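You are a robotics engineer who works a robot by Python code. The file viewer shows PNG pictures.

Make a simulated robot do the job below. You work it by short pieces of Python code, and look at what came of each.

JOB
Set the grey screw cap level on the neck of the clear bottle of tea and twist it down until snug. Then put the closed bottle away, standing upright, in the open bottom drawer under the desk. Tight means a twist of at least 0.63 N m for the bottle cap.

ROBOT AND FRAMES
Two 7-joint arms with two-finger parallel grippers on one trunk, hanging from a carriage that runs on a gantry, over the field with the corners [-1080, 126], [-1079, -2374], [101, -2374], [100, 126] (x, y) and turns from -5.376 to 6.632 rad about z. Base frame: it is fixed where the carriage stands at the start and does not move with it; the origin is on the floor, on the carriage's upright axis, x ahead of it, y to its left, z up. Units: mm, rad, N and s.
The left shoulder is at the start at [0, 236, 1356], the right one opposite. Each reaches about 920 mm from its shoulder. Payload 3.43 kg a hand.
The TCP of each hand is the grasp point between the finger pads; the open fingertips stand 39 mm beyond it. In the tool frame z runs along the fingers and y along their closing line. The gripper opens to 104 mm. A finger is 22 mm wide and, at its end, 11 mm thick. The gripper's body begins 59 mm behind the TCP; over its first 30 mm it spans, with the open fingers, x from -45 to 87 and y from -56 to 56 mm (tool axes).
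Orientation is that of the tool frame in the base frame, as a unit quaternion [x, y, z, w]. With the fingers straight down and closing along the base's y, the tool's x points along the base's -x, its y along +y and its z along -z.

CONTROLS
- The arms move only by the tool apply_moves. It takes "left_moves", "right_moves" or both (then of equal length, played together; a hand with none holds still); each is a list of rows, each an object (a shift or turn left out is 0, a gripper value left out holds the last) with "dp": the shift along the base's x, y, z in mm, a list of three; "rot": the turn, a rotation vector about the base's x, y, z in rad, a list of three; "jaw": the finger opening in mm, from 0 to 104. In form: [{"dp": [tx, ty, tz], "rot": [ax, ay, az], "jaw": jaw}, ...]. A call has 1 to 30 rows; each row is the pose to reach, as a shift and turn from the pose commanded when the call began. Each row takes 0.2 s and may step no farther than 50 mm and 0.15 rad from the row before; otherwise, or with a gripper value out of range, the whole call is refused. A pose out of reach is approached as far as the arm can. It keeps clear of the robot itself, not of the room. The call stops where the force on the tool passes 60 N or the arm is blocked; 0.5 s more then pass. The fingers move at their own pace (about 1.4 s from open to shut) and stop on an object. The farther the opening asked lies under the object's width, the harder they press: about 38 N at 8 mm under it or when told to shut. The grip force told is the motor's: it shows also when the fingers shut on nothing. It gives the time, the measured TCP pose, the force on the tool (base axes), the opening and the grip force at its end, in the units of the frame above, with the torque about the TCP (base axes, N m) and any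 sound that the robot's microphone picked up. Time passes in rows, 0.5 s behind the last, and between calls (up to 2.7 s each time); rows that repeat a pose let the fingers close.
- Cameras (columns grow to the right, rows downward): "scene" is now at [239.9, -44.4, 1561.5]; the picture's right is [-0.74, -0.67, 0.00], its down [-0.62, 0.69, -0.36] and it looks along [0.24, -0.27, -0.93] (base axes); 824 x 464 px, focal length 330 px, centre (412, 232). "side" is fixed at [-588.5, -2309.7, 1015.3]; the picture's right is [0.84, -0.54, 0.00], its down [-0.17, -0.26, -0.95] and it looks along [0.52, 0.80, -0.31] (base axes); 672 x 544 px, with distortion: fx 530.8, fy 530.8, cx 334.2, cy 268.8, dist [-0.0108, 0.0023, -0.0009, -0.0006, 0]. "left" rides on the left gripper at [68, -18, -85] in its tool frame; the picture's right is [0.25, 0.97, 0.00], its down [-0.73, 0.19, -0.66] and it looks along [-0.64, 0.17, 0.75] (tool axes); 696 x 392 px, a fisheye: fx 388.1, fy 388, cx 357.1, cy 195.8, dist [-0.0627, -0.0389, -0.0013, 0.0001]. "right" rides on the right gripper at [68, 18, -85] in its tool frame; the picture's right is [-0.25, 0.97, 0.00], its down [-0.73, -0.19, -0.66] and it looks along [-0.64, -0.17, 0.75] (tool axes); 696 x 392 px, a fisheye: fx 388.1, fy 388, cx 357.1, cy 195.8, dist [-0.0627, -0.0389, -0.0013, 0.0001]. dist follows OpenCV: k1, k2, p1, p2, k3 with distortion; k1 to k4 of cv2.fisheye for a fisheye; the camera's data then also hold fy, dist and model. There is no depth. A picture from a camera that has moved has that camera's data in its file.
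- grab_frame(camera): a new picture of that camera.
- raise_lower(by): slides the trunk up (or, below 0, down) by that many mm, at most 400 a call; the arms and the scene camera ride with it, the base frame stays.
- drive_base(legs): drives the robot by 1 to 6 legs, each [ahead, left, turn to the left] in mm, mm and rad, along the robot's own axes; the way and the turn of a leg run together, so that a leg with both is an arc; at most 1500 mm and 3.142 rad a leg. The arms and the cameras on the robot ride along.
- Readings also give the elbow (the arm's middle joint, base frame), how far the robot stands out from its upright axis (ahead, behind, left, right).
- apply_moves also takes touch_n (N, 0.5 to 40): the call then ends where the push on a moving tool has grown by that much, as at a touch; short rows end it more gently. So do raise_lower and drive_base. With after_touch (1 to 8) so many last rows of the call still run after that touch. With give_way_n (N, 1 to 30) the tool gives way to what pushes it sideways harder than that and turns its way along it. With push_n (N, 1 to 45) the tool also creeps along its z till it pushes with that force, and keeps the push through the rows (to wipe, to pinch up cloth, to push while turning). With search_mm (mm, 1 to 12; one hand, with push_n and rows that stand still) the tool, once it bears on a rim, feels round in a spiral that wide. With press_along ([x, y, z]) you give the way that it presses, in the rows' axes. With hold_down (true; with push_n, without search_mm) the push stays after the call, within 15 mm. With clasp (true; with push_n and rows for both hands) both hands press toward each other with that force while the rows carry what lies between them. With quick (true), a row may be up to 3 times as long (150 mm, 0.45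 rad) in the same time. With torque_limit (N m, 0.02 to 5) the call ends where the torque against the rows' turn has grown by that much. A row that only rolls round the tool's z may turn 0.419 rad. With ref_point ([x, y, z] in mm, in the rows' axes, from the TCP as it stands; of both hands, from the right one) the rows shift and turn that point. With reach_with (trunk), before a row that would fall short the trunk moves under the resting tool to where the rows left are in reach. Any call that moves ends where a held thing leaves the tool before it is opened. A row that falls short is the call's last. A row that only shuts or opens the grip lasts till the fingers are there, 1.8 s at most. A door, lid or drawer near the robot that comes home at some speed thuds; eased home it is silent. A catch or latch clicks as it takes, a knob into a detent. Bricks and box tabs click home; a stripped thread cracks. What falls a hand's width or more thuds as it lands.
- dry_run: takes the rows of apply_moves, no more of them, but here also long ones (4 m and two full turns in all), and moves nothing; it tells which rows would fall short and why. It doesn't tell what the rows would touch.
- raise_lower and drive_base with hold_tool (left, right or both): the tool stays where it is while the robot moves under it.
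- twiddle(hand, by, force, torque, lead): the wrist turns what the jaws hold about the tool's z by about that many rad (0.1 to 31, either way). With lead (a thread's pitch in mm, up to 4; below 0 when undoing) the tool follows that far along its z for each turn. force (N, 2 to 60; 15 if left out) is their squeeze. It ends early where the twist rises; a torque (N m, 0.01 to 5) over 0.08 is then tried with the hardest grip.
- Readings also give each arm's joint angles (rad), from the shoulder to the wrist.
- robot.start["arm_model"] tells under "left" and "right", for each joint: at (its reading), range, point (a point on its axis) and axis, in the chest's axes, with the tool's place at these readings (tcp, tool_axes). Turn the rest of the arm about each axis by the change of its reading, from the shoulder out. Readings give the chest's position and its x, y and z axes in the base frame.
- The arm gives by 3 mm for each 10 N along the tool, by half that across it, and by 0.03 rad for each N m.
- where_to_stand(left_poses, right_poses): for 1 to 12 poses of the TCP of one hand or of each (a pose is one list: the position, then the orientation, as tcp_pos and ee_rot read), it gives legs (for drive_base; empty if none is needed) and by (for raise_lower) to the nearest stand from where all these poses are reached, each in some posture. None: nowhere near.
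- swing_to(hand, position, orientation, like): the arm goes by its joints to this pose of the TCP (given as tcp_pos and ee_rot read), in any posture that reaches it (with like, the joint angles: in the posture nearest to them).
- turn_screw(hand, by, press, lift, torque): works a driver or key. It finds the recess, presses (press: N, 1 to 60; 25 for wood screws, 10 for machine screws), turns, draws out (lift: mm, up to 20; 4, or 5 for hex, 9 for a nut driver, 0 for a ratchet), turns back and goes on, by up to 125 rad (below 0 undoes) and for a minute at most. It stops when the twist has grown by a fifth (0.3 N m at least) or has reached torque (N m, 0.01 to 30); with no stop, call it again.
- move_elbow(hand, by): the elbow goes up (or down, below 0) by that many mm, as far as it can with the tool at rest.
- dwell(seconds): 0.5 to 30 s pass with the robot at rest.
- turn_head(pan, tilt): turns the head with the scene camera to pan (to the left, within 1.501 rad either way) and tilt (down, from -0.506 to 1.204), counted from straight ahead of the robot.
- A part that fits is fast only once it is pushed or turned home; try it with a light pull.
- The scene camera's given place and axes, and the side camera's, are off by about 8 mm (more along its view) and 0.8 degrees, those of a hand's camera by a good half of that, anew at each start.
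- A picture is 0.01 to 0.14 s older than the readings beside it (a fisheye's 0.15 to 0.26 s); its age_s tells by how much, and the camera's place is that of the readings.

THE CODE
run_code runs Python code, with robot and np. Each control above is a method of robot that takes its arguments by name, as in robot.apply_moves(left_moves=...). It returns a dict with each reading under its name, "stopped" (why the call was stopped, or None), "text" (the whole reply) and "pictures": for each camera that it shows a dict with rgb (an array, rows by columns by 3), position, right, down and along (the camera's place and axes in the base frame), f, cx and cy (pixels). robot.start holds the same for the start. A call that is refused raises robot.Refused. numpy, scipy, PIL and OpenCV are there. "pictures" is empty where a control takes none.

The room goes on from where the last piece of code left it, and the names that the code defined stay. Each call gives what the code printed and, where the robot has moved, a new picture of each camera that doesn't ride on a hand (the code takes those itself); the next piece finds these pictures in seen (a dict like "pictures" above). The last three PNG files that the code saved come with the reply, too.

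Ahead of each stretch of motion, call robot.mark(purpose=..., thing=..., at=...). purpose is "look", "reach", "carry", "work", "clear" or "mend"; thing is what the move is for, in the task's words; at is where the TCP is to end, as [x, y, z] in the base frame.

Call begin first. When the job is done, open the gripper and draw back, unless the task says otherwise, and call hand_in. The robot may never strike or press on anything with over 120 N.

Request:
begin()

```text
The code runs in /workdir/runs/start0.
t: 0.0
left_tcp_pos: [507.3, 68.1, 1172.6]
left_ee_rot: [0.0, 1.0, 0.0, 0.0]
left_contact_force: [0.3, 0.1, -0.6]
left_ft_torque: [0.01, -0.02, 0.01]
left_width: 103.9
left_grasp_force: 0.0
left_joint angles: [-0.321, 0.154, 1.485, 0.422, 1.847, 2.861, 2.168]
left_elbow: [172.5, 176.4, 1244.6]
right_tcp_pos: [285.4, -163.0, 1076.4]
right_ee_rot: [0.0, 1.0, 0.0, -0.001]
right_contact_force: [0.0, 0.5, -0.1]
right_ft_torque: [0.03, 0.01, 0.01]
right_width: 103.9
right_grasp_force: 0.0
right_joint angles: [-0.25, -1.122, 1.477, 1.705, 1.847, 2.861, 2.096]
right_elbow: [-51.3, -249.3, 1146.5]
trunk travel left (down, up): [-369.0, 271.0]
robot x, y, heading: [0.9, -0.9, 0.001]
stands out: [569.0, 221.0, 325.0, 340.0]
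chest position: [0.5, -0.1, 1355.6]
chest axes: [[1.0, 0.0, 0.0], [0.0, 1.0, 0.0], [0.0, 0.0, 1.0]]
head pan, tilt: [-0.84, 1.201]
at 0 s; pictures: scene, side
```

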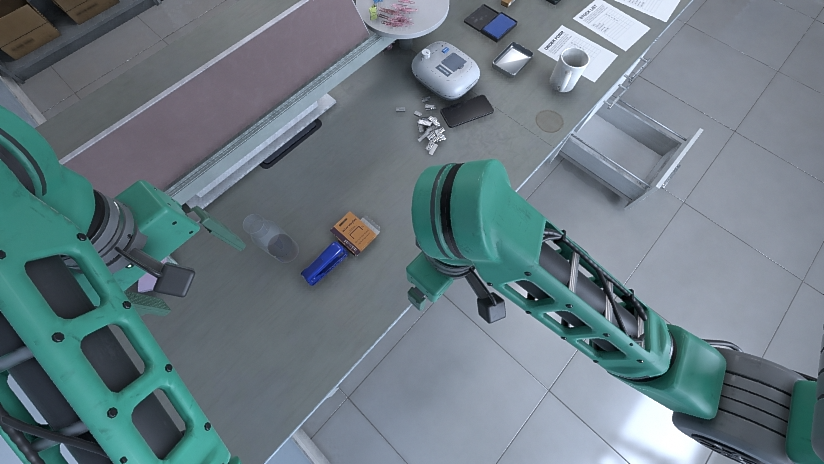

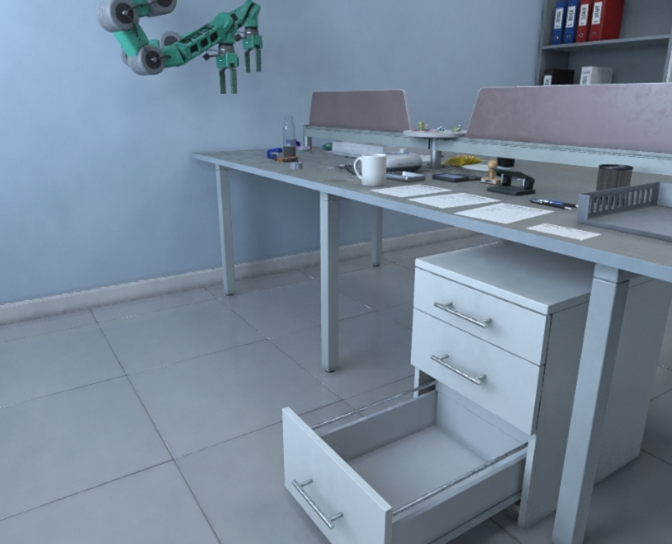

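```python
from PIL import Image
import cv2, json
S=robot.start
print(S.keys())
for k,v in S['pictures'].items():
    print(k,{a:(b if a!='rgb' else b.shape) for a,b in v.items()})
print(S['arm_model'])
def up(img,box,s,name):
    x0,y0,x1,y1=box
    im=Image.fromarray(img[y0:y1,x0:x1]).resize(((x1-x0)*s,(y1-y0)*s),Image.BICUBIC); im.save(name)
L=robot.grab_frame(camera='left'); R=robot.grab_frame(camera='right')
print(L['text']); print(R['text'])
l0=L['pictures']['left']; r0=R['pictures']['right']
Image.fromarray(np.vstack([l0['rgb'],r0['rgb']])).resize((1044,1176),Image.BICUBIC).save('a.png')
up(S['pictures']['side']['rgb'],(230,90,430,210),6,'b.png')
up(S['pictures']['scene']['rgb'],(210,160,450,320),5,'c.png')
```

```text
dict_keys(['stopped', 'text', 't', 'left_tcp_pos', 'left_ee_rot', 'left_contact_force', 'left_ft_torque', 'left_width', 'left_grasp_force', 'left_joint angles', 'left_elbow', 'right_tcp_pos', 'right_ee_rot', 'right_contact_force', 'right_ft_torque', 'right_width', 'right_grasp_force', 'right_joint angles', 'right_elbow', 'trunk travel left (down, up)', 'robot x, y, heading', 'stands out', 'chest position', 'chest axes', 'head pan, tilt', 'pictures', 'arm_model'])
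scene {'position': array([ 239.9,  -44.4, 1561.5]), 'right': array([-0.7439, -0.6683,  0.    ]), 'down': array([-0.6229,  0.6933, -0.3624]), 'along': array([ 0.2422, -0.2696, -0.932 ]), 'f': 329.9, 'cx': 412.0, 'cy': 232.0, 'age_s': 0.014, 'rgb': (464, 824, 3)}
right {'position': array([ 219.3, -144.8, 1161.8]), 'right': array([ 0.2526,  0.9676, -0.0011]), 'down': array([ 0.7294, -0.1896,  0.6573]), 'along': array([ 0.6358, -0.1668, -0.7536]), 'f': 388.1, 'cx': 357.1, 'cy': 195.8, 'fy': 388.0, 'dist': array([-0.0627, -0.0389, -0.0013,  0.0001]), 'model': 'fisheye', 'age_s': 0.218, 'rgb': (392, 696, 3)}
left {'position': array([ 438.4,   50.5, 1260.3]), 'right': array([-2.523e-01,  9.677e-01, -4.000e-04]), 'down': array([0.7297, 0.1905, 0.6567]), 'along': array([ 0.6355,  0.1655, -0.7542]), 'f': 388.1, 'cx': 357.1, 'cy': 195.8, 'fy': 388.0, 'dist': array([-0.0627, -0.0389, -0.0013,  0.0001]), 'model': 'fisheye', 'age_s': 0.172, 'rgb': (392, 696, 3)}
side {'position': array([ -588.5, -2309.7,  1015.3]), 'right': array([ 0.8393, -0.5437,  0.    ]), 'down': array([-0.1674, -0.2584, -0.9514]), 'along': array([ 0.5173,  0.7985, -0.3079]), 'f': 530.8, 'cx': 334.2, 'cy': 268.8, 'fy': 530.8, 'dist': array([-0.0108,  0.0023, -0.0009, -0.0006,  0.    ]), 'model': 'radial', 'age_s': 0.018, 'rgb': (544, 672, 3)}
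{'left': {'at': [-0.32027, 0.15307, 1.48458, 0.42289, 1.84726, 2.8599, 2.16718], 'range': [[-1.8675, 1.8675], [-1.15192, 2.16421], [-0.45379, 1.65806], [0.03491, 2.56563], [-2.86234, 2.86234], [-2.86234, 2.86234], [-3.00197, 3.00197]], 'point': [[0.0, 235.9, 102.8], [0.0, 235.9, 0.0], [23.4, 228.1, -159.8], [174.1, 178.1, -111.6], [291.8, 139.1, -88.0], [506.3, 67.9, 32.5], [506.3, 67.9, -37.5]], 'axis': [[0.0, 0.0, 1.0], [-0.3149, -0.9491, 0.0], [-0.3149, -0.9491, 0.0], [-0.3149, -0.9491, 0.0], [-0.8376, 0.2779, -0.4703], [-0.7164, 0.4866, 0.4999], [-0.0002, 0.0002, 1.0]], 'slides': [False, False, False, False, False, False, False], 'tcp': [506.4, 67.9, -182.0], 'tool_axes': [[-1.0, 0.0003, -0.0002], [0.0003, 1.0, -0.0002], [0.0002, -0.0002, -1.0]]}, 'right': {'at': [-0.24976, -1.1219, 1.47655, 1.70571, 1.84726, 2.8599, 2.09701], 'range': [[-1.8675, 1.8675], [-1.15192, 2.16421], [-0.45379, 1.65806], [0.03491, 2.56563], [-2.86234, 2.86234], [-2.86234, 2.86234], [-3.00197, 3.00197]], 'point': [[0.0, -235.9, 102.8], [0.0, -235.9, 0.0], [-141.2, -271.9, -70.2], [-52.7, -249.3, -208.8], [67.5, -218.7, -185.2], [286.5, -162.8, -64.8], [286.5, -162.8, -134.8]], 'axis': [[0.0, 0.0, -1.0], [0.2471, -0.969, 0.0], [0.2471, -0.969, 0.0], [0.2471, -0.969, 0.0], [0.8552, 0.2181, 0.4702], [0.7489, 0.4349, -0.5], [0.0, 0.0002, -1.0]], 'slides': [False, False, False, False, False, False, False], 'tcp': [286.5, -162.8, -279.3], 'tool_axes': [[-1.0, 0.0002, 0.0], [0.0002, 1.0, 0.0002], [0.0, 0.0002, -1.0]]}}
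taken
taken
at 0 s; pictures: a.png, b.png, c.png
```

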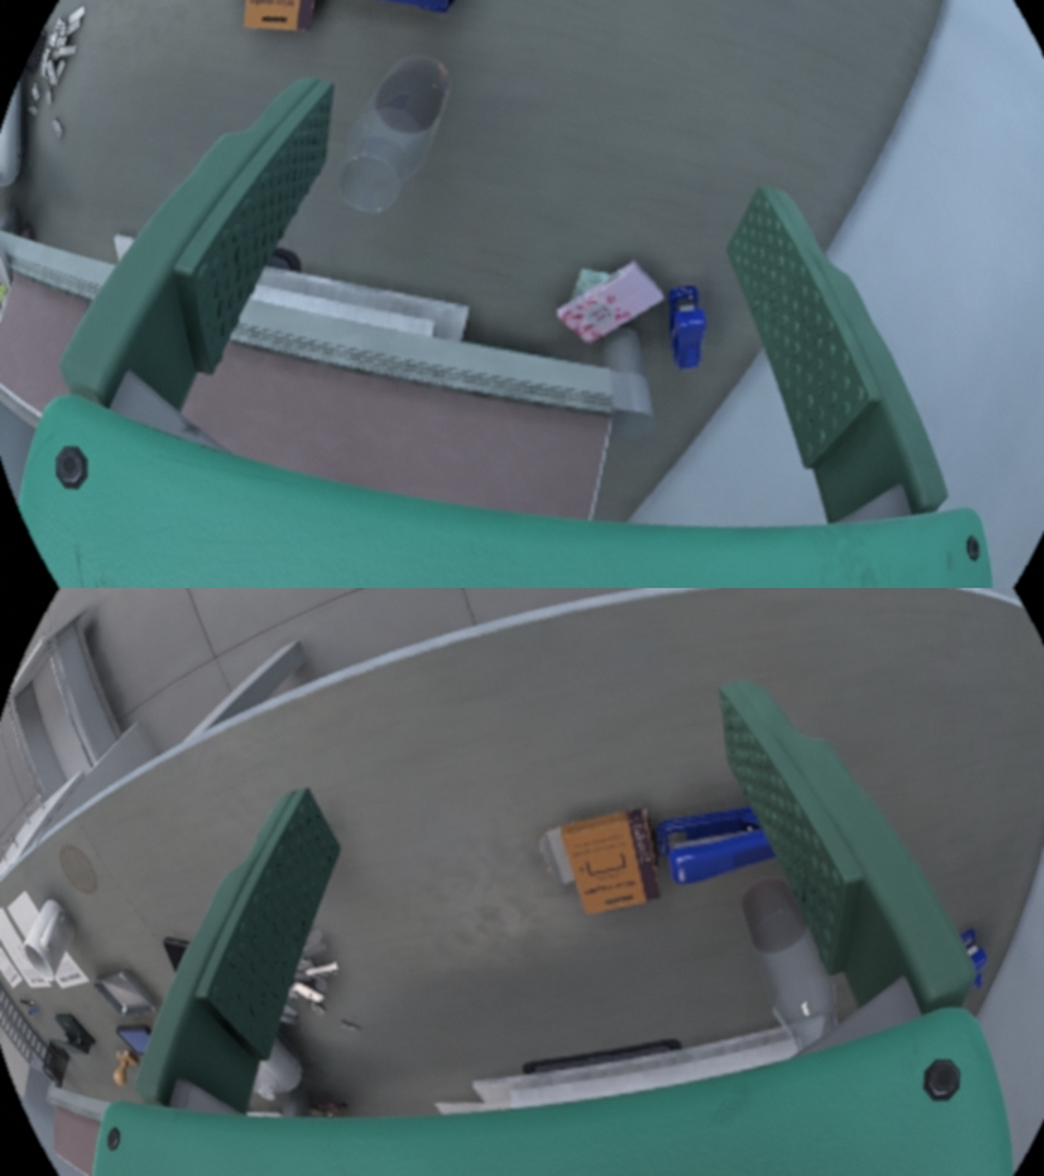

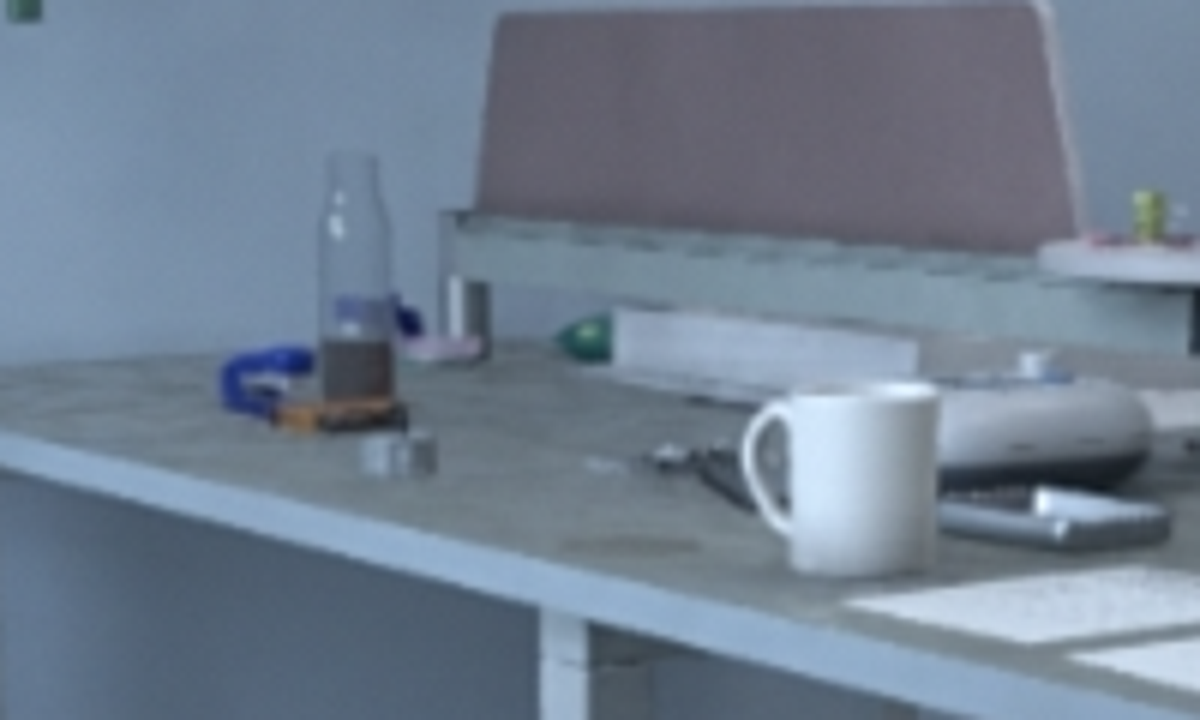

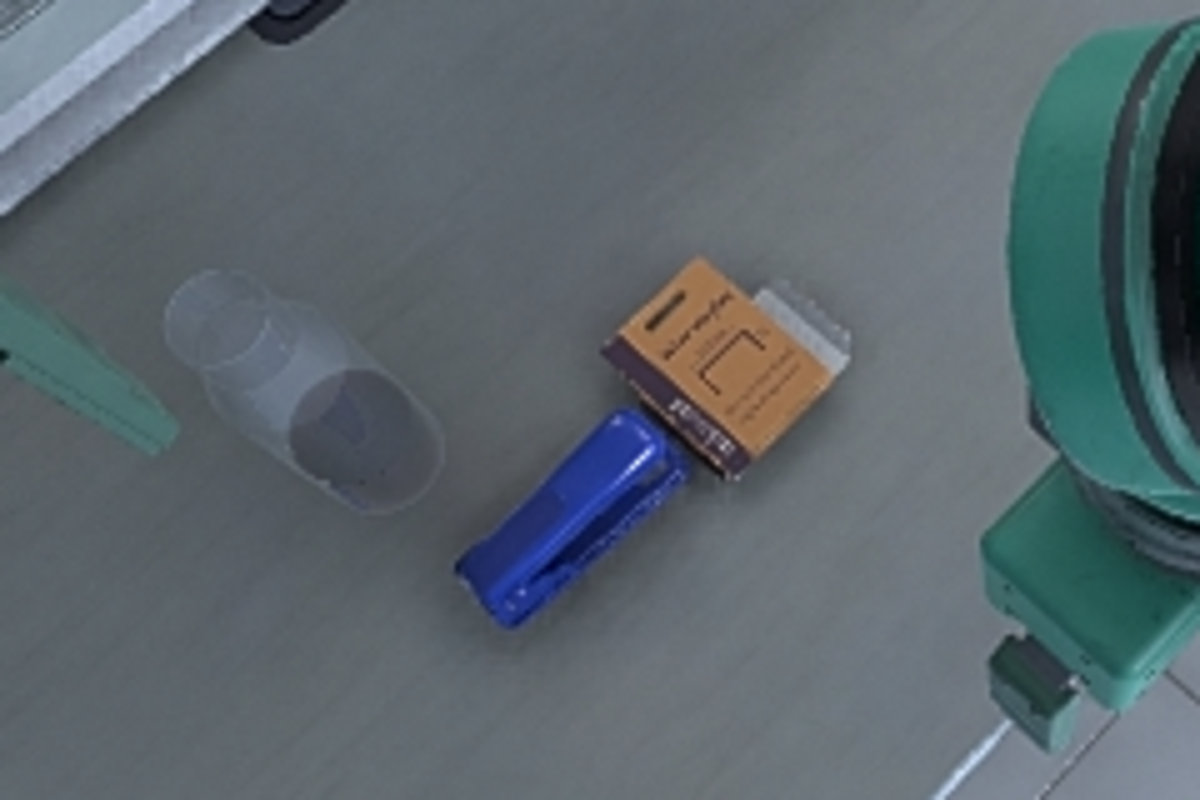

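```python
from scipy.spatial.transform import Rotation as Rot
def camM(c): return np.array([c['right'],c['down'],c['along']],float)
def Kof(c): return np.array([[c['f'],0,c['cx']],[0,c.get('fy',c['f']),c['cy']],[0,0,1.]])
def ray(c,u,v):
    p=np.array([[[u,v]]],float); m=c.get('model')
    if m=='fisheye': q=cv2.fisheye.undistortPoints(p,Kof(c),np.array(c['dist'],float))[0,0]
    elif m: q=cv2.undistortPoints(p,Kof(c),np.array(c['dist'],float))[0,0]
    else: q=[(u-c['cx'])/c['f'],(v-c['cy'])/c['f']]
    d=camM(c).T@np.array([q[0],q[1],1]); return np.array(c['position'],float),d/np.linalg.norm(d)
def proj(c,P):
    P=np.atleast_2d(np.array(P,float)); X=(P-c['position'])@camM(c).T; m=c.get('model')
    if m=='fisheye': return cv2.fisheye.projectPoints(X[None],np.zeros(3),np.zeros(3),Kof(c),np.array(c['dist'],float))[0][0]
    if m: return cv2.projectPoints(X,np.zeros(3),np.zeros(3),Kof(c),np.array(c['dist'],float))[0][:,0]
    return np.c_[X[:,0]/X[:,2]*c['f']+c['cx'],X[:,1]/X[:,2]*c['f']+c['cy']]
def onz(c,u,v,z):
    o,d=ray(c,u,v); return o+d*(z-o[2])/d[2]
def tri(obs):
    A=np.zeros((3,3));b=np.zeros(3);rs=[]
    for c,u,v in obs:
        o,d=ray(c,u,v);M=np.eye(3)-np.outer(d,d);A+=M;b+=M@o;rs.append((o,M))
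    P=np.linalg.solve(A,b); return P.round(1),[round(float(np.linalg.norm(M@(P-o))),1) for o,M in rs]
np.set_printoptions(suppress=True,precision=3,linewidth=150)
sc0=S['pictures']['scene']; sd0=S['pictures']['side']
print('mouth',tri([(sc0,210+217/5,160+321/5),(sd0,230+352/6,90+153/6),(l0,370/1.5,183/1.5)]))
print('mouth',tri([(sc0,210+217/5,160+321/5),(l0,370/1.5,183/1.5)]))
print('tea',tri([(sc0,210+353/5,160+428/5),(sd0,230+356/6,90+342/6),(l0,408/1.5,104/1.5)]))
# box corners top
print('box',tri([(sc0,210+700/5,160+257/5),(r0,588/1.5,(912-588)/1.5),(l0,246/1.5,28/1.5)]))
print('box',tri([(sc0,210+603/5,160+349/5),(r0,657/1.5,(897-588)/1.5),(l0,311/1.5,30/1.5)]))
print('mug top',tri([(sc0,575,57),(sd0,230+864/6,90+390/6)]))
print('coaster stain',tri([(sc0,549,121),(sd0,230+630/6,90+545/6),(r0,79/1.5,(868-588)/1.5)]))
up(sc0['rgb'],(530,40,730,220),5,'a.png')
up(sd0['rgb'],(260,330,560,544),4,'b.png')
up(l0['rgb'],(190,20,330,160),7,'c.png')
```

```text
mouth (array([649.2, -13.9, 934.3]), [9.5, 5.1, 5.1])
mouth (array([681.2, -18.3, 889.3]), [5.1, 5.1])
tea (array([649.8, -15.7, 790. ]), [10.8, 7.2, 5.2])
box (array([ 608.6, -199.7,  758.3]), [10.1, 5.0, 6.5])
box (array([ 607.6, -129.3,  756.7]), [10.3, 3.2, 8.5])
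mug top (array([ 432.6, -969.7,  848. ]), [6.2, 6.2])
coaster stain (array([ 388. , -814.5,  749.3]), [10.7, 4.2, 11.3])
at 0 s; pictures: a.png, b.png, c.png
```

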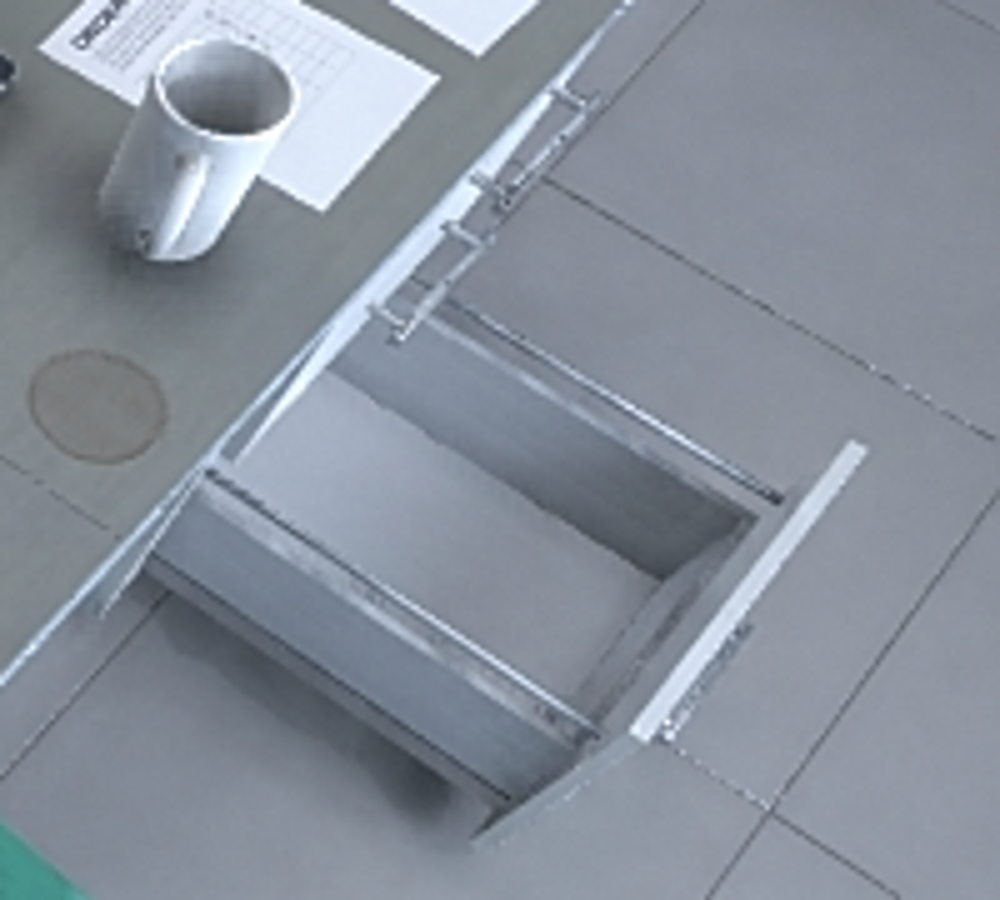

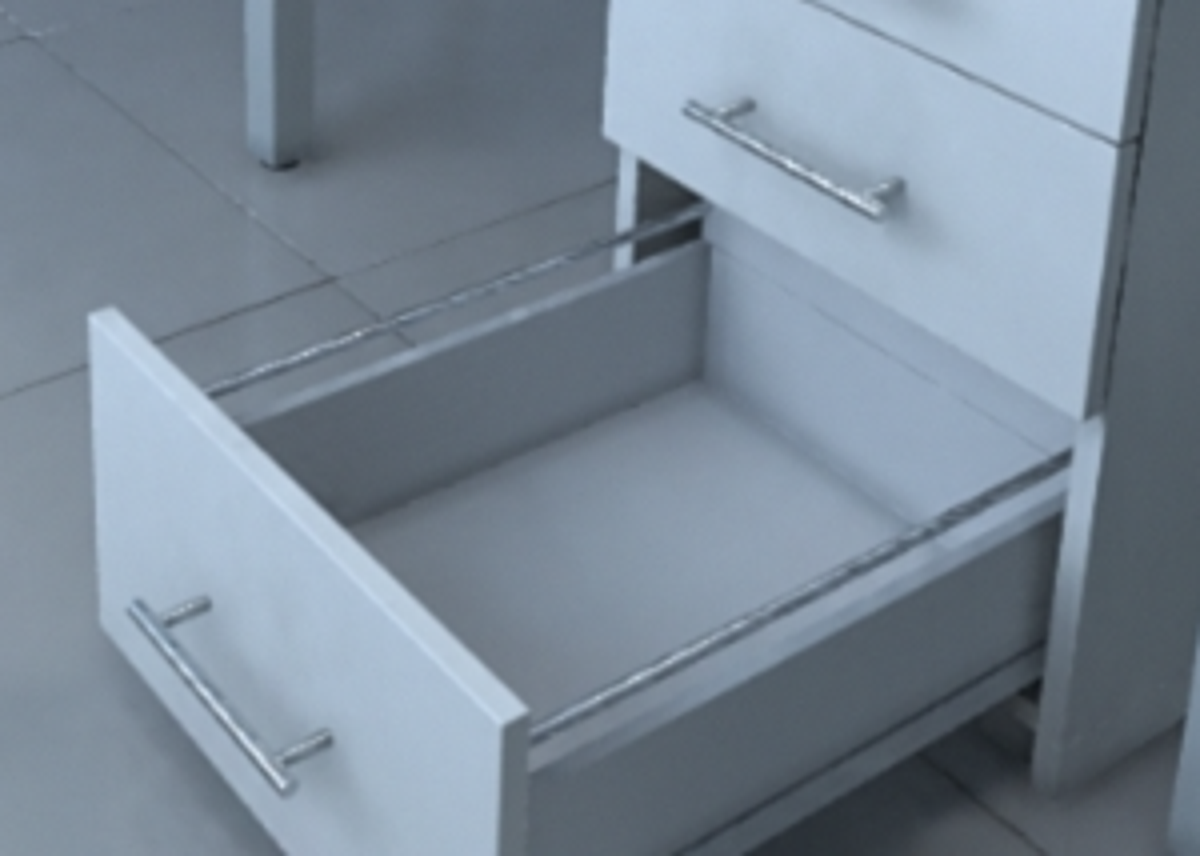

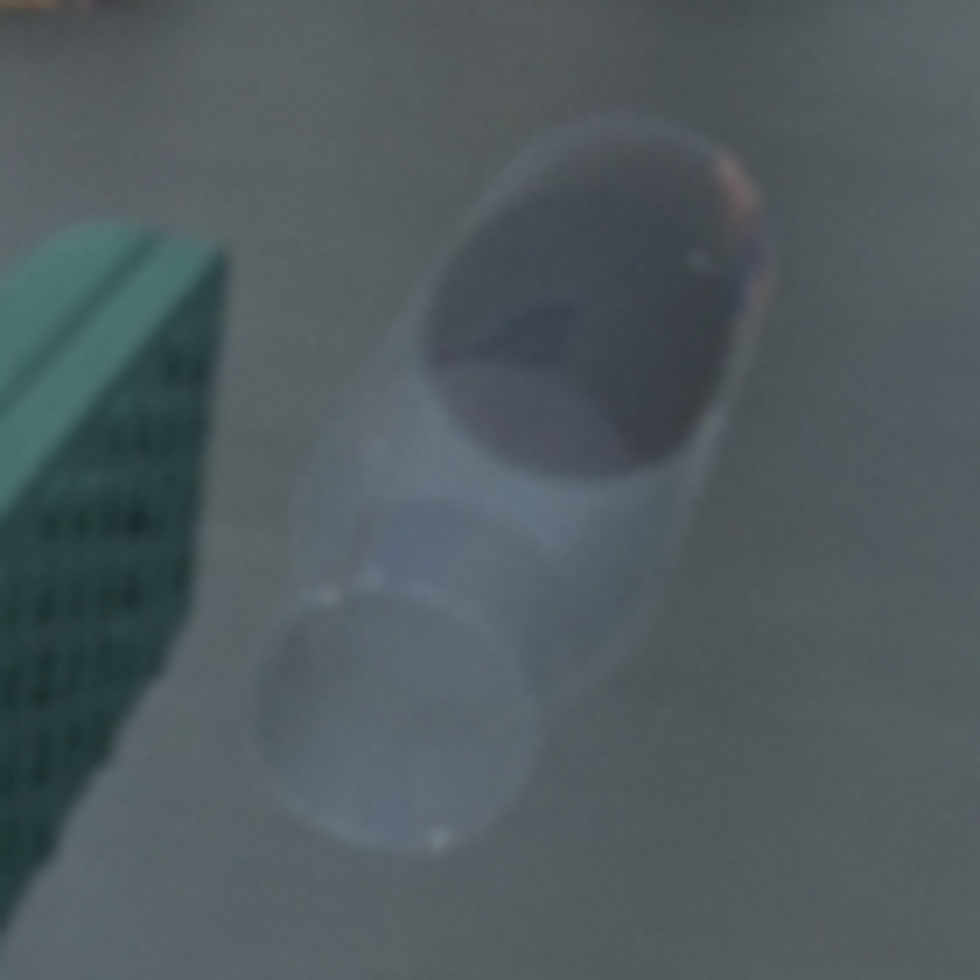

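```python
A=lambda x,y:(sc0,530+x/5-0.4,40+y/5-0.4); B=lambda x,y:(sd0,260+x/4-0.4,330+y/4-0.4)
print('front top +y outer',tri([A(648,741),B(89,316)]))
print('front top -y outer',tri([A(868,449),B(503,724)]))
print('front bottom +y outer',tri([A(481,846),B(100,622)]))
print('handle2 +y',tri([A(395,341),B(690,106)]))
print('handle2 -y',tri([A(491,234),B(878,212)]))
for z in (745,750,760): print('cap',onz(sd0,230+399/6,90+474/6,z), 'edge',onz(sc0,300,426,z),onz(sc0,620,82,z))
print('floor',onz(*A(662,578),100),onz(*B(702,381),100))
up(sc0['rgb'],(380,0,700,170),4,'a.png')
up(sd0['rgb'],(320,120,620,250),4,'b.png')
up(r0['rgb'],(0,0,260,392),4,'c.png')
```

```text
front top +y outer (array([  -88.1, -1290.4,   289.6]), [6.4, 6.4])
front top -y outer (array([  -94. , -1704.6,   300.6]), [7.2, 7.2])
front bottom +y outer (array([  -82.9, -1289.7,    60.4]), [2.1, 2.1])
handle2 +y (array([  288.8, -1418.6,   383.9]), [0.7, 0.7])
handle2 -y (array([  284.8, -1581.7,   387.9]), [1.9, 1.9])
cap [ 436.079 -454.651  745.   ] edge [331.49  215.846 745.   ] [  299.92  -1115.217   745.   ]
cap [ 417.126 -488.966  750.   ] edge [330.929 214.252 750.   ] [  299.552 -1108.659   750.   ]
cap [ 379.221 -557.595  760.   ] edge [329.807 211.065 760.   ] [  298.817 -1095.545   760.   ]
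floor [  -64.461 -1660.744   100.   ] [  388.438 -1347.01    100.   ]
at 0 s; pictures: a.png, b.png, c.png
```

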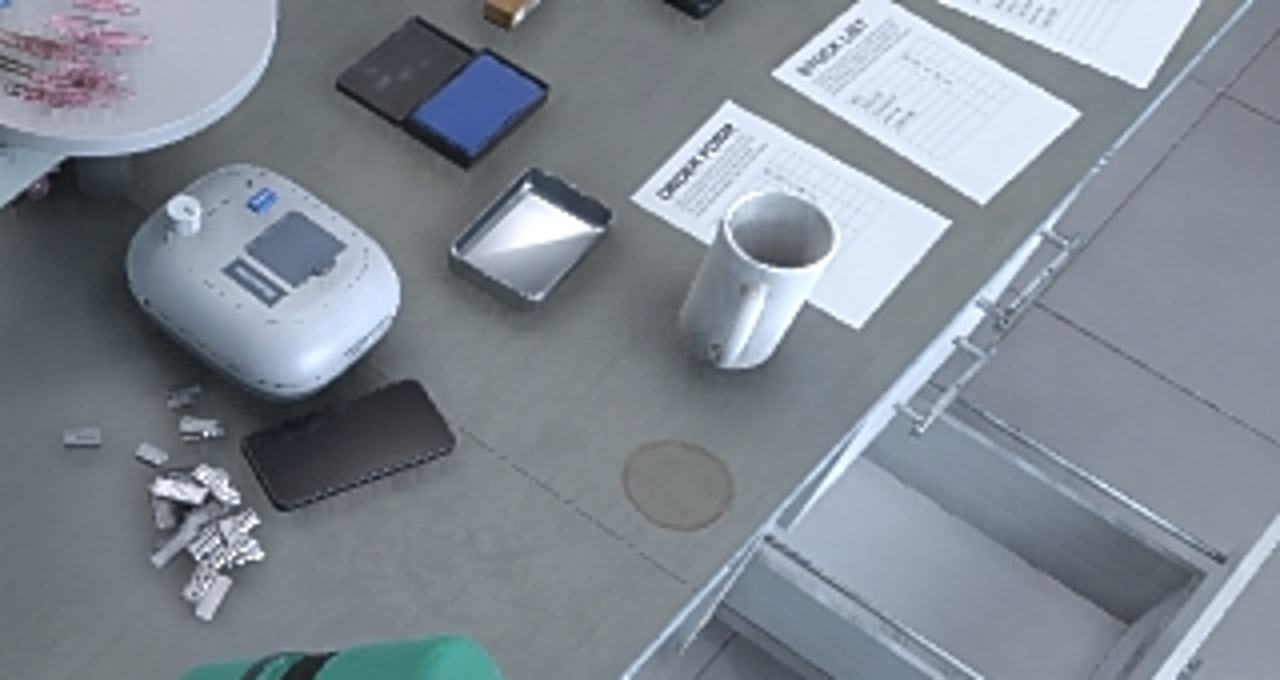

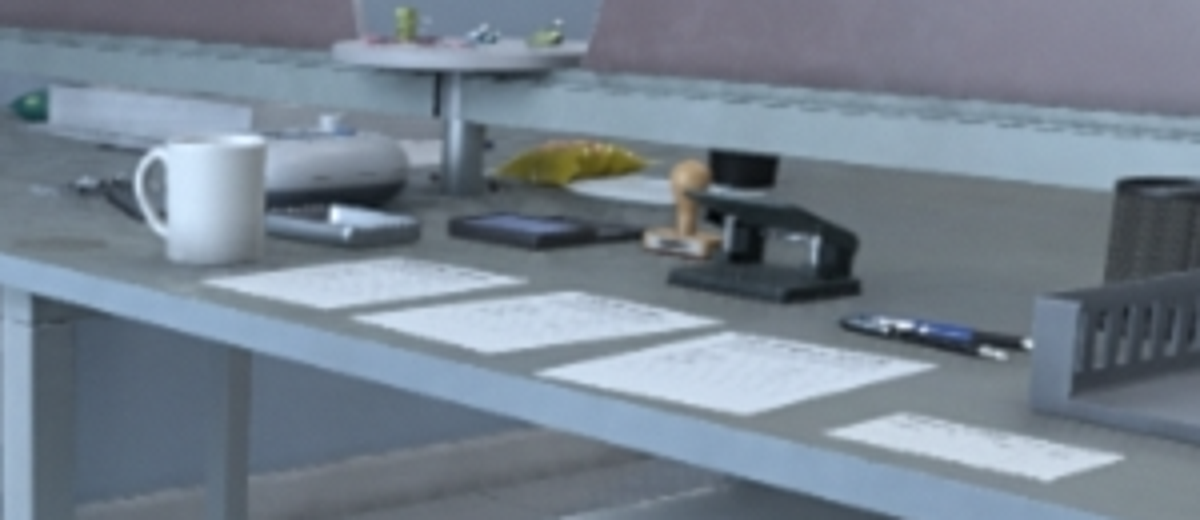

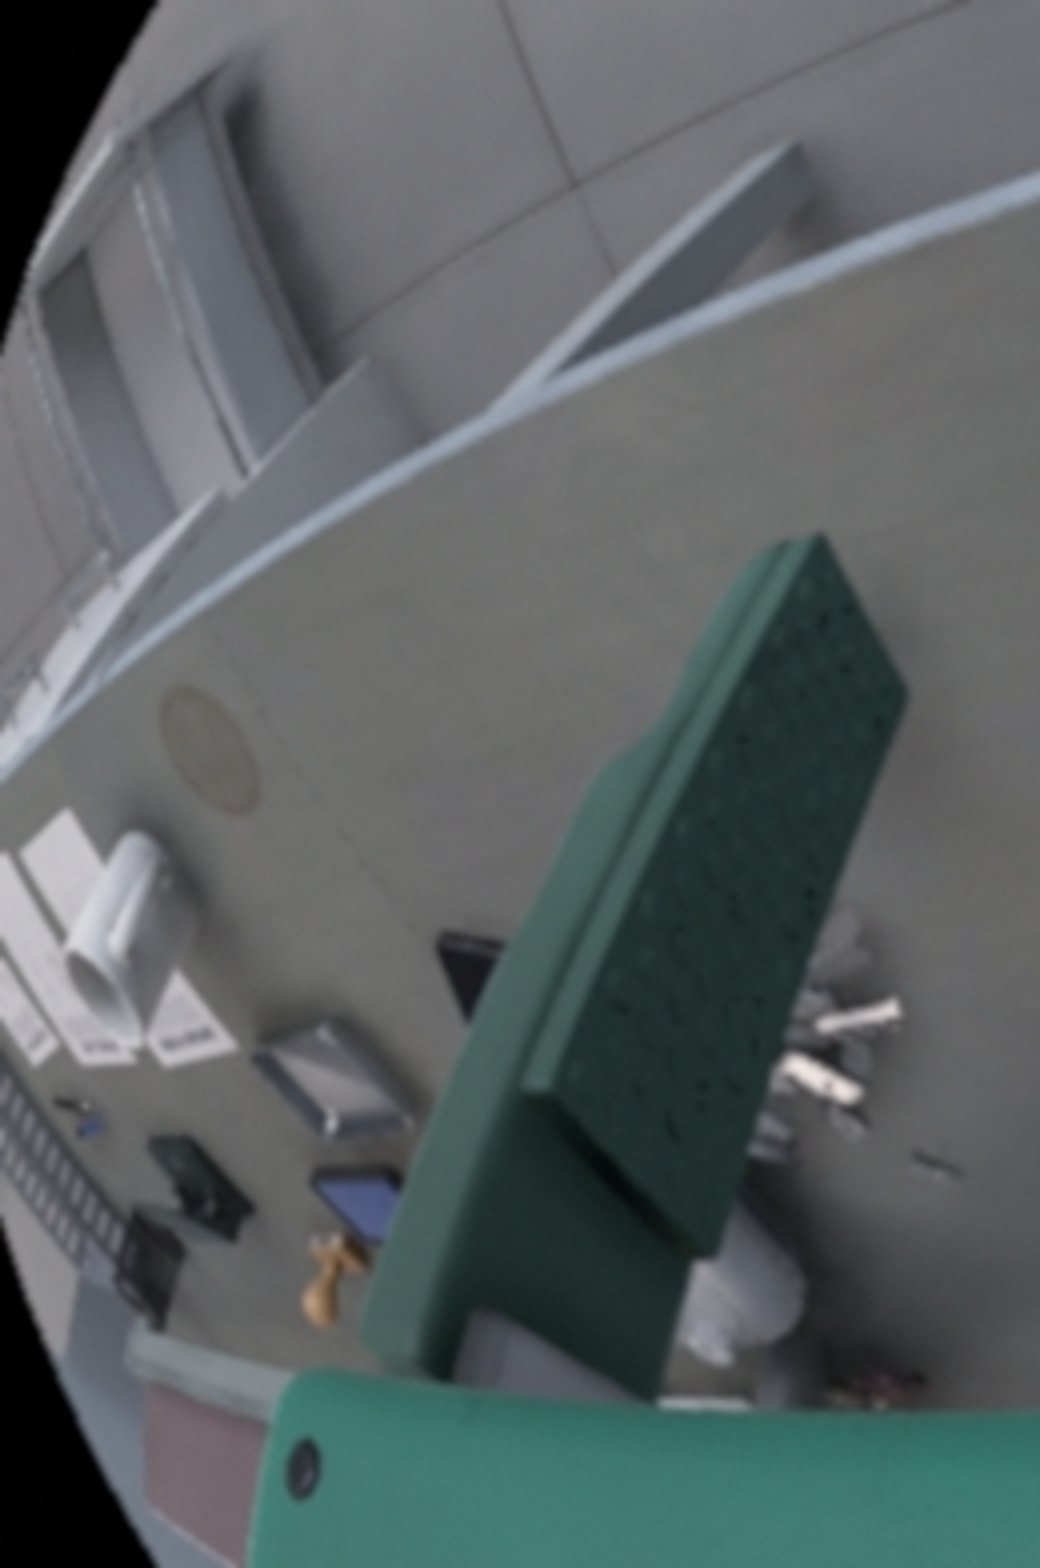

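```python
from scipy.optimize import least_squares
def mk(c,name,x0,y0,s): return lambda x,y:(name,c,x0+(x+0.5)/s-0.5,y0+(y+0.5)/s-0.5)
a1=mk(sc0,'scene',380,0,4); b1=mk(sd0,'side',320,120,4); c1=mk(r0,'right',0,0,4)
a2=mk(sc0,'scene',530,40,5); b2=mk(sd0,'side',260,330,4); d2=mk(l0,'left',190,20,7)
a3=mk(sc0,'scene',210,160,5); b3=mk(sd0,'side',230,90,6); d3=mk(l0,'left',0,0,1.5); c3=mk(r0,'right',0,-392,1.5)
PTS={
'p1a':('desk',[a1(858,328),b1(203,283),c1(69,807)]),
'p1b':('desk',[a1(952,222),b1(325,309),c1(19,852)]),
'p1c':('desk',[a1(729,100),b1(527,281),c1(165,1066)]),
'p1d':('desk',[a1(630,197),b1(397,257),c1(238,1048)]),
'p2a':('desk',[a1(982,205),b1(349,318)]),
'p2b':('desk',[a1(1081,113),b1(487,352)]),
'p2d':('desk',[a1(771,73),b1(578,291),c1(136,1062)]),
'p3a':('desk',[a1(1144,88),b1(535,373)]),
'stain':('desk',[a1(678,484),b3(630,545),c1(210,749)]),
'staple':('desk3',[a1(82,437),c1(936,1165),d3(58,128),b3(605,464)]),
'ftop1':(None,[a2(648,741),b2(89,316)]),
'ftop2':(None,[a2(868,449),b2(503,724)]),
'fbot':(None,[a2(481,846),b2(100,622),c1(228,58)]),
'h1':(None,[a2(395,341),b2(690,106)]),
'h2':(None,[a2(491,234),b2(878,212)]),
'mug':(None,[a1(780,229),b3(864,390)]),
'knob':(None,[a1(184,209),b1(331,116)]),
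'tile':('floor',[b2(332,280),c1(575,184)]),
'mouth':(None,[a3(217,321),b3(352,153),d2(395,718)]),
'tea':(None,[a3(353,428),b3(356,342),d2(583,335)]),
'box1':(None,[a3(700,257),c3(588,912),d3(246,28)]),
'box2':(None,[a3(603,349),c3(657,897),d3(311,30)]),
'box3':(None,[a3(735,478),c3(642,811)]),
}
CN=['scene','side','left','right']
def corr(c,e):
    M=camM(c); c2=dict(c); M2=Rot.from_rotvec(e[3:]).as_matrix()@M
    c2['position']=np.array(c['position'])+M.T@e[:3]; c2['right'],c2['down'],c2['along']=M2; return c2
def BA(PTS,extra=None,verbose=True):
    names=list(PTS); X0=np.array([tri([o[1:] for o in PTS[n][1]])[0] for n in names])
    def f(x):
        E=dict(zip(CN,x[:24].reshape(4,6))); zd=x[24]; X=dict(zip(names,x[25:].reshape(-1,3))); r=[]
        for n in CN:
            k=1 if n in('scene','side') else 0.55
            r+=list(E[n]/(k*np.array([4.5,4.5,7,.008,.008,.008])))
        for n in names:
            t,obs=PTS[n]
            for cn,c,u,v in obs: r+=list((proj(corr(c,E[cn]),X[n])[0]-[u,v])/0.6)
            if t=='desk': r.append((X[n][2]-zd)/0.5)
            if t=='desk3': r.append((X[n][2]-zd-3)/2)
            if t=='floor': r.append(X[n][2]/1)
        r+=list((X['mouth']-X['tea'])[:2]/1.)
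        r.append((X['ftop1'][2]-X['ftop2'][2])); r+=list((X['ftop1']-X['fbot'])[:2]/1.5)
        if extra: r+=list(extra(X,zd,E))
        return np.array(r)
    x0=np.r_[np.zeros(24),745,X0.ravel()]
    sc=np.r_[np.tile([5,5,5,.01,.01,.01],4),5,np.ones(X0.size)*5]
    s=least_squares(f,x0,x_scale=sc,loss='soft_l1',f_scale=2)
    sd=np.sqrt(np.diag(np.linalg.inv(s.jac.T@s.jac)))
    E=dict(zip(CN,s.x[:24].reshape(4,6))); X=dict(zip(names,s.x[25:].reshape(-1,3)))
    if verbose:
        print('cost',s.cost,'zd',s.x[24],sd[24])
        for n in CN: print(n,E[n][:3],np.degrees(E[n][3:]))
        for i,n in enumerate(names): print(n,X[n].round(1),sd[25+3*i:28+3*i].round(1),[round(float(np.linalg.norm(proj(corr(c,E[cn]),X[n])[0]-[u,v])),1) for cn,c,u,v in PTS[n][1]])
    return E,X,s.x[24]
E,X,zd=BA(PTS)
sdc=corr(sd0,E['side']); scc=corr(sc0,E['scene'])
print('cap bottom',onz(sdc,*b3(399,472)[2:],zd))
print('edge',onz(scc,300,426,zd),onz(scc,620,82,zd))
up(sd0['rgb'],(260,108,320,178),14,'a.png')
```

```text
cost 156.34343354752022 zd 753.2720573605947 2.2527232840459623
scene [-1.202  0.26   8.871] [0.857 0.373 1.188]
side [ 0.288  2.471 -4.095] [-0.291  0.041  0.026]
left [-2.102 -0.443  2.034] [-0.094  0.001 -0.183]
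right [ 2.341 -0.133 -6.166] [-0.197 -0.177 -0.142]
p1a [  374.9 -1018.6   753. ] [3.1 4.  2.3] [0.5, 0.9, 0.6]
p1b [  378.3 -1163.3   753.3] [3.3 4.2 2.3] [0.1, 0.1, 0.1]
p1c [  587.3 -1152.8   753.4] [3.3 4.2 2.3] [0.4, 0.4, 0.5]
p1d [  583.4 -1007.6   753.3] [3.1 3.9 2.3] [0.2, 0.1, 0.3]
p2a [  370.6 -1197.4   753.2] [3.5 4.3 2.3] [0.2, 0.2]
p2b [  362.4 -1343.    753.4] [3.8 4.6 2.3] [0.5, 0.3]
p2d [  581.1 -1208.5   753.3] [3.4 4.3 2.3] [0.5, 0.4, 0.2]
p3a [  339.2 -1407.8   753.4] [3.9 4.7 2.3] [0.1, 0.2]
stain [ 390.3 -797.2  753.3] [2.8 3.3 2.3] [0.1, 0.4, 0.4]
staple [ 736.4 -523.6  756.1] [3.5 3.4 2.8] [1.0, 0.5, 0.8, 38.2]
ftop1 [  -73.8 -1275.3   282.6] [4.1 4.4 2.7] [0.6, 0.2]
ftop2 [  -72.8 -1689.2   282.9] [4.5 4.8 2.7] [0.3, 0.2]
fbot [  -72.7 -1275.6    51.4] [4.3 4.4 2.9] [0.6, 0.5, 3.4]
h1 [  309.3 -1395.8   372.2] [4.3 4.5 2.7] [0.3, 0.2]
h2 [  308.6 -1559.8   372.7] [4.6 4.7 2.8] [0.0, 0.0]
mug [ 447.3 -939.7  849.2] [3.  4.1 2.7] [0.1, 0.1]
knob [ 781.9 -679.7  832.2] [3.3 3.8 3.2] [0.3, 0.4]
tile [ 330.9 -941.9    0.2] [4.6 4.3 1. ] [0.4, 0.4]
mouth [639.6  -9.1 944.6] [3.4 2.3 3.5] [0.7, 0.6, 0.2]
tea [640.   -9.4 802.2] [3.3 2.4 4.2] [0.1, 0.3, 0.2]
box1 [ 600.5 -189.6  766.9] [3.5 2.5 4.2] [0.5, 0.3, 0.1]
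box2 [ 599.3 -121.   764.9] [3.5 2.4 4.5] [0.5, 0.6, 1.0]
box3 [ 502.4 -121.7  760. ] [4.4 2.3 6.8] [0.1, 0.0]
cap bottom [ 448.705 -425.087  753.272]
edge [318.178 219.616 753.272] [  314.294 -1070.676   753.272]
at 0 s; pictures: a.png
```

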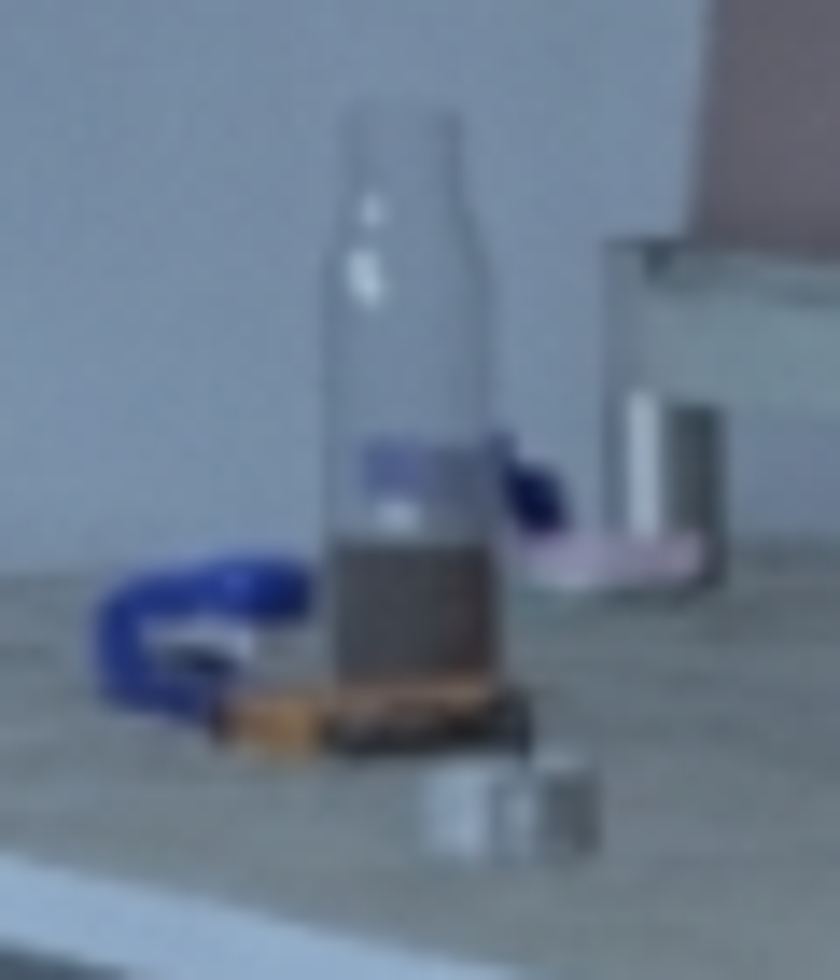

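```python
PTS['staple']=('desk3',[a1(82,437),c1(936,1165),d3(58,128)])
E,X,zd=BA(PTS)
sdc=corr(sd0,E['side']); scc=corr(sc0,E['scene']); lc=corr(l0,E['left']); rc=corr(r0,E['right'])
cap0=onz(sdc,*b3(399,472)[2:],zd); print('cap',cap0,proj(rc,cap0+[0,0,12]),proj(scc,cap0),proj(lc,cap0))
print('stapler',onz(scc,*a3(510,628)[2:],zd),onz(scc,*a3(690,470)[2:],zd),onz(scc,*a3(620,408)[2:],zd+45),onz(scc,*a3(457,570)[2:],zd+30))
print('rail end',tri([(lc,*d3(612,372)[2:]),(sdc,*b3(443,212)[2:])]))
print('pink',onz(lc,*d3(610,300)[2:],zd+10),'desk end',onz(lc,*d3(900,110)[2:],zd),onz(lc,*d3(680,470)[2:],zd))
print('cutter',tri([(rc,*c3(680,1046)[2:]),(scc,264,165)]))
AM=S['arm_model']
def fk(h,q,chest=np.zeros(3),yaw=0):
    m=AM[h]; R=np.eye(3); t=np.zeros(3); pts=[]
    for i in range(7):
        p=np.array(m['point'][i]); a=np.array(m['axis'][i]); a=a/np.linalg.norm(a)
        pts.append(R@p+t)
        Ri=Rot.from_rotvec(a*(q[i]-m['at'][i])).as_matrix()
        t=R@(p-Ri@p)+t; R=R@Ri
    Z=Rot.from_euler('z',yaw).as_matrix()
    return Z@(R@np.array(m['tcp'])+t)+chest, Z@R@np.array(m['tool_axes']).T, np.array(pts)@Z.T+chest
print(fk('left',S['left_joint angles'],np.array(S['chest position'])))
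DOWN=Rot.from_quat([0,1,0,0])
def downyaw(a): return Rot.from_euler('z',a)*DOWN
def sideR(az,tilt,camup=True):
    z=np.array([np.cos(az)*np.cos(tilt),np.sin(az)*np.cos(tilt),-np.sin(tilt)])
    x=np.array([0,0,1.])-z*z[2]; x/=np.linalg.norm(x)
    if not camup: x=-x
    return Rot.from_matrix(np.c_[x,np.cross(z,x),z])
for cu in (True,False):
    r=sideR(np.radians(-50),np.radians(20),cu); print((r*DOWN.inv()).as_rotvec(),(r*DOWN.inv()).magnitude())
    print(robot.where_to_stand(left_poses=[[640,-9,850]+list(r.as_quat())],right_poses=[[640,-9,1000]+list(DOWN.as_quat()),[640,-9,960]+list(DOWN.as_quat()),[448,-425,795]+list(DOWN.as_quat())])['text'])
```

```text
cost 28.648362063017682 zd 752.5179668545054 2.221894865969711
scene [-0.595  0.494  8.901] [0.828 0.424 1.07 ]
side [ 0.003  1.694 -2.317] [-0.248  0.067 -0.051]
left [-2.044 -0.295  1.671] [-0.065 -0.01  -0.072]
right [ 2.065  0.148 -6.598] [-0.171 -0.181 -0.267]
p1a [  373.9 -1018.7   752.2] [3.1 3.9 2.3] [0.4, 0.9, 0.6]
p1b [  377.  -1163.3   752.5] [3.3 4.2 2.2] [0.1, 0.1, 0.1]
p1c [  585.9 -1153.2   752.7] [3.4 4.2 2.3] [0.5, 0.6, 0.5]
p1d [  582.3 -1008.    752.6] [3.1 3.9 2.3] [0.3, 0.2, 0.4]
p2a [  369.4 -1197.4   752.4] [3.5 4.2 2.3] [0.2, 0.2]
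p2b [  361.  -1342.9   752.6] [3.8 4.5 2.3] [0.5, 0.2]
p2d [  579.6 -1208.8   752.5] [3.4 4.2 2.3] [0.4, 0.3, 0.2]
p3a [  337.7 -1407.6   752.6] [3.9 4.6 2.3] [0.1, 0.2]
stain [ 389.7 -797.5  752.5] [2.8 3.3 2.2] [0.1, 0.4, 0.3]
staple [ 739.5 -526.8  754.7] [3.5 3.4 2.9] [0.4, 0.9, 0.7]
ftop1 [  -74.2 -1273.2   282. ] [4.1 4.4 2.7] [0.6, 0.2]
ftop2 [  -73.3 -1687.2   282.3] [4.5 4.7 2.7] [0.4, 0.2]
fbot [  -73.2 -1273.6    50.7] [4.3 4.4 2.9] [0.7, 0.5, 3.3]
h1 [  308.3 -1394.8   371.7] [4.3 4.4 2.7] [0.3, 0.2]
h2 [  307.4 -1558.7   372.2] [4.6 4.6 2.8] [0.0, 0.0]
mug [ 446.3 -940.1  848.4] [3.  4.1 2.7] [0.2, 0.2]
knob [ 781.3 -680.5  831.7] [3.3 3.8 3.2] [0.1, 0.1]
tile [ 329.9 -940.7    0.1] [4.5 4.3 1. ] [0.3, 0.3]
mouth [640.5  -9.3 943.9] [3.4 2.3 3.5] [0.6, 0.3, 0.1]
tea [640.9  -9.6 801.5] [3.3 2.4 4.3] [0.2, 0.4, 0.2]
box1 [ 601.2 -190.   767. ] [3.5 2.5 4.3] [0.5, 0.3, 0.1]
box2 [ 599.8 -121.3  765.4] [3.5 2.4 4.5] [0.5, 0.7, 1.0]
box3 [ 502.8 -121.9  760.5] [4.5 2.3 6.9] [0.1, 0.0]
cap [ 447.327 -426.376  752.518] [[198.867 167.476]] [[452.579 190.635]] [[ 81.391 -52.702]]
stapler [530.347   5.225 752.518] [ 525.044 -109.83   752.518] [ 556.775 -104.476  797.518] [559.128   2.257 782.518]
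rail end (array([849.7, 229.1, 881. ]), [9.2, 9.2])
pink [844.554 242.12  762.518] desk end [506.596 478.887 752.518] [1189.341  498.303  752.518]
cutter (array([ 869.7, -121.6,  770.8]), [3.3, 3.3])
(array([ 506.788,   67.272, 1173.998]), array([[-1.   , -0.   ,  0.   ],
       [-0.   ,  1.   , -0.001],
       [-0.   , -0.001, -1.   ]]), array([[   0.5  ,  235.8  , 1458.4  ],
       [   0.5  ,  235.8  , 1355.6  ],
       [  24.035,  227.936, 1195.823],
       [ 174.637,  177.847, 1244.237],
       [ 292.298,  138.764, 1267.894],
       [ 506.693,   67.425, 1388.498],
       [ 506.692,   67.375, 1318.498]]))
[-1.349  0.629  1.927] 2.4345817641128122
legs: [[97.3, 75.0, 0.0]]
by: -100.0
[-0.531 -1.139 -0.759] 1.468289873710598
legs: [[97.3, 75.0, 0.0]]
by: -100.0
at 0 s; pictures: scene, side
```

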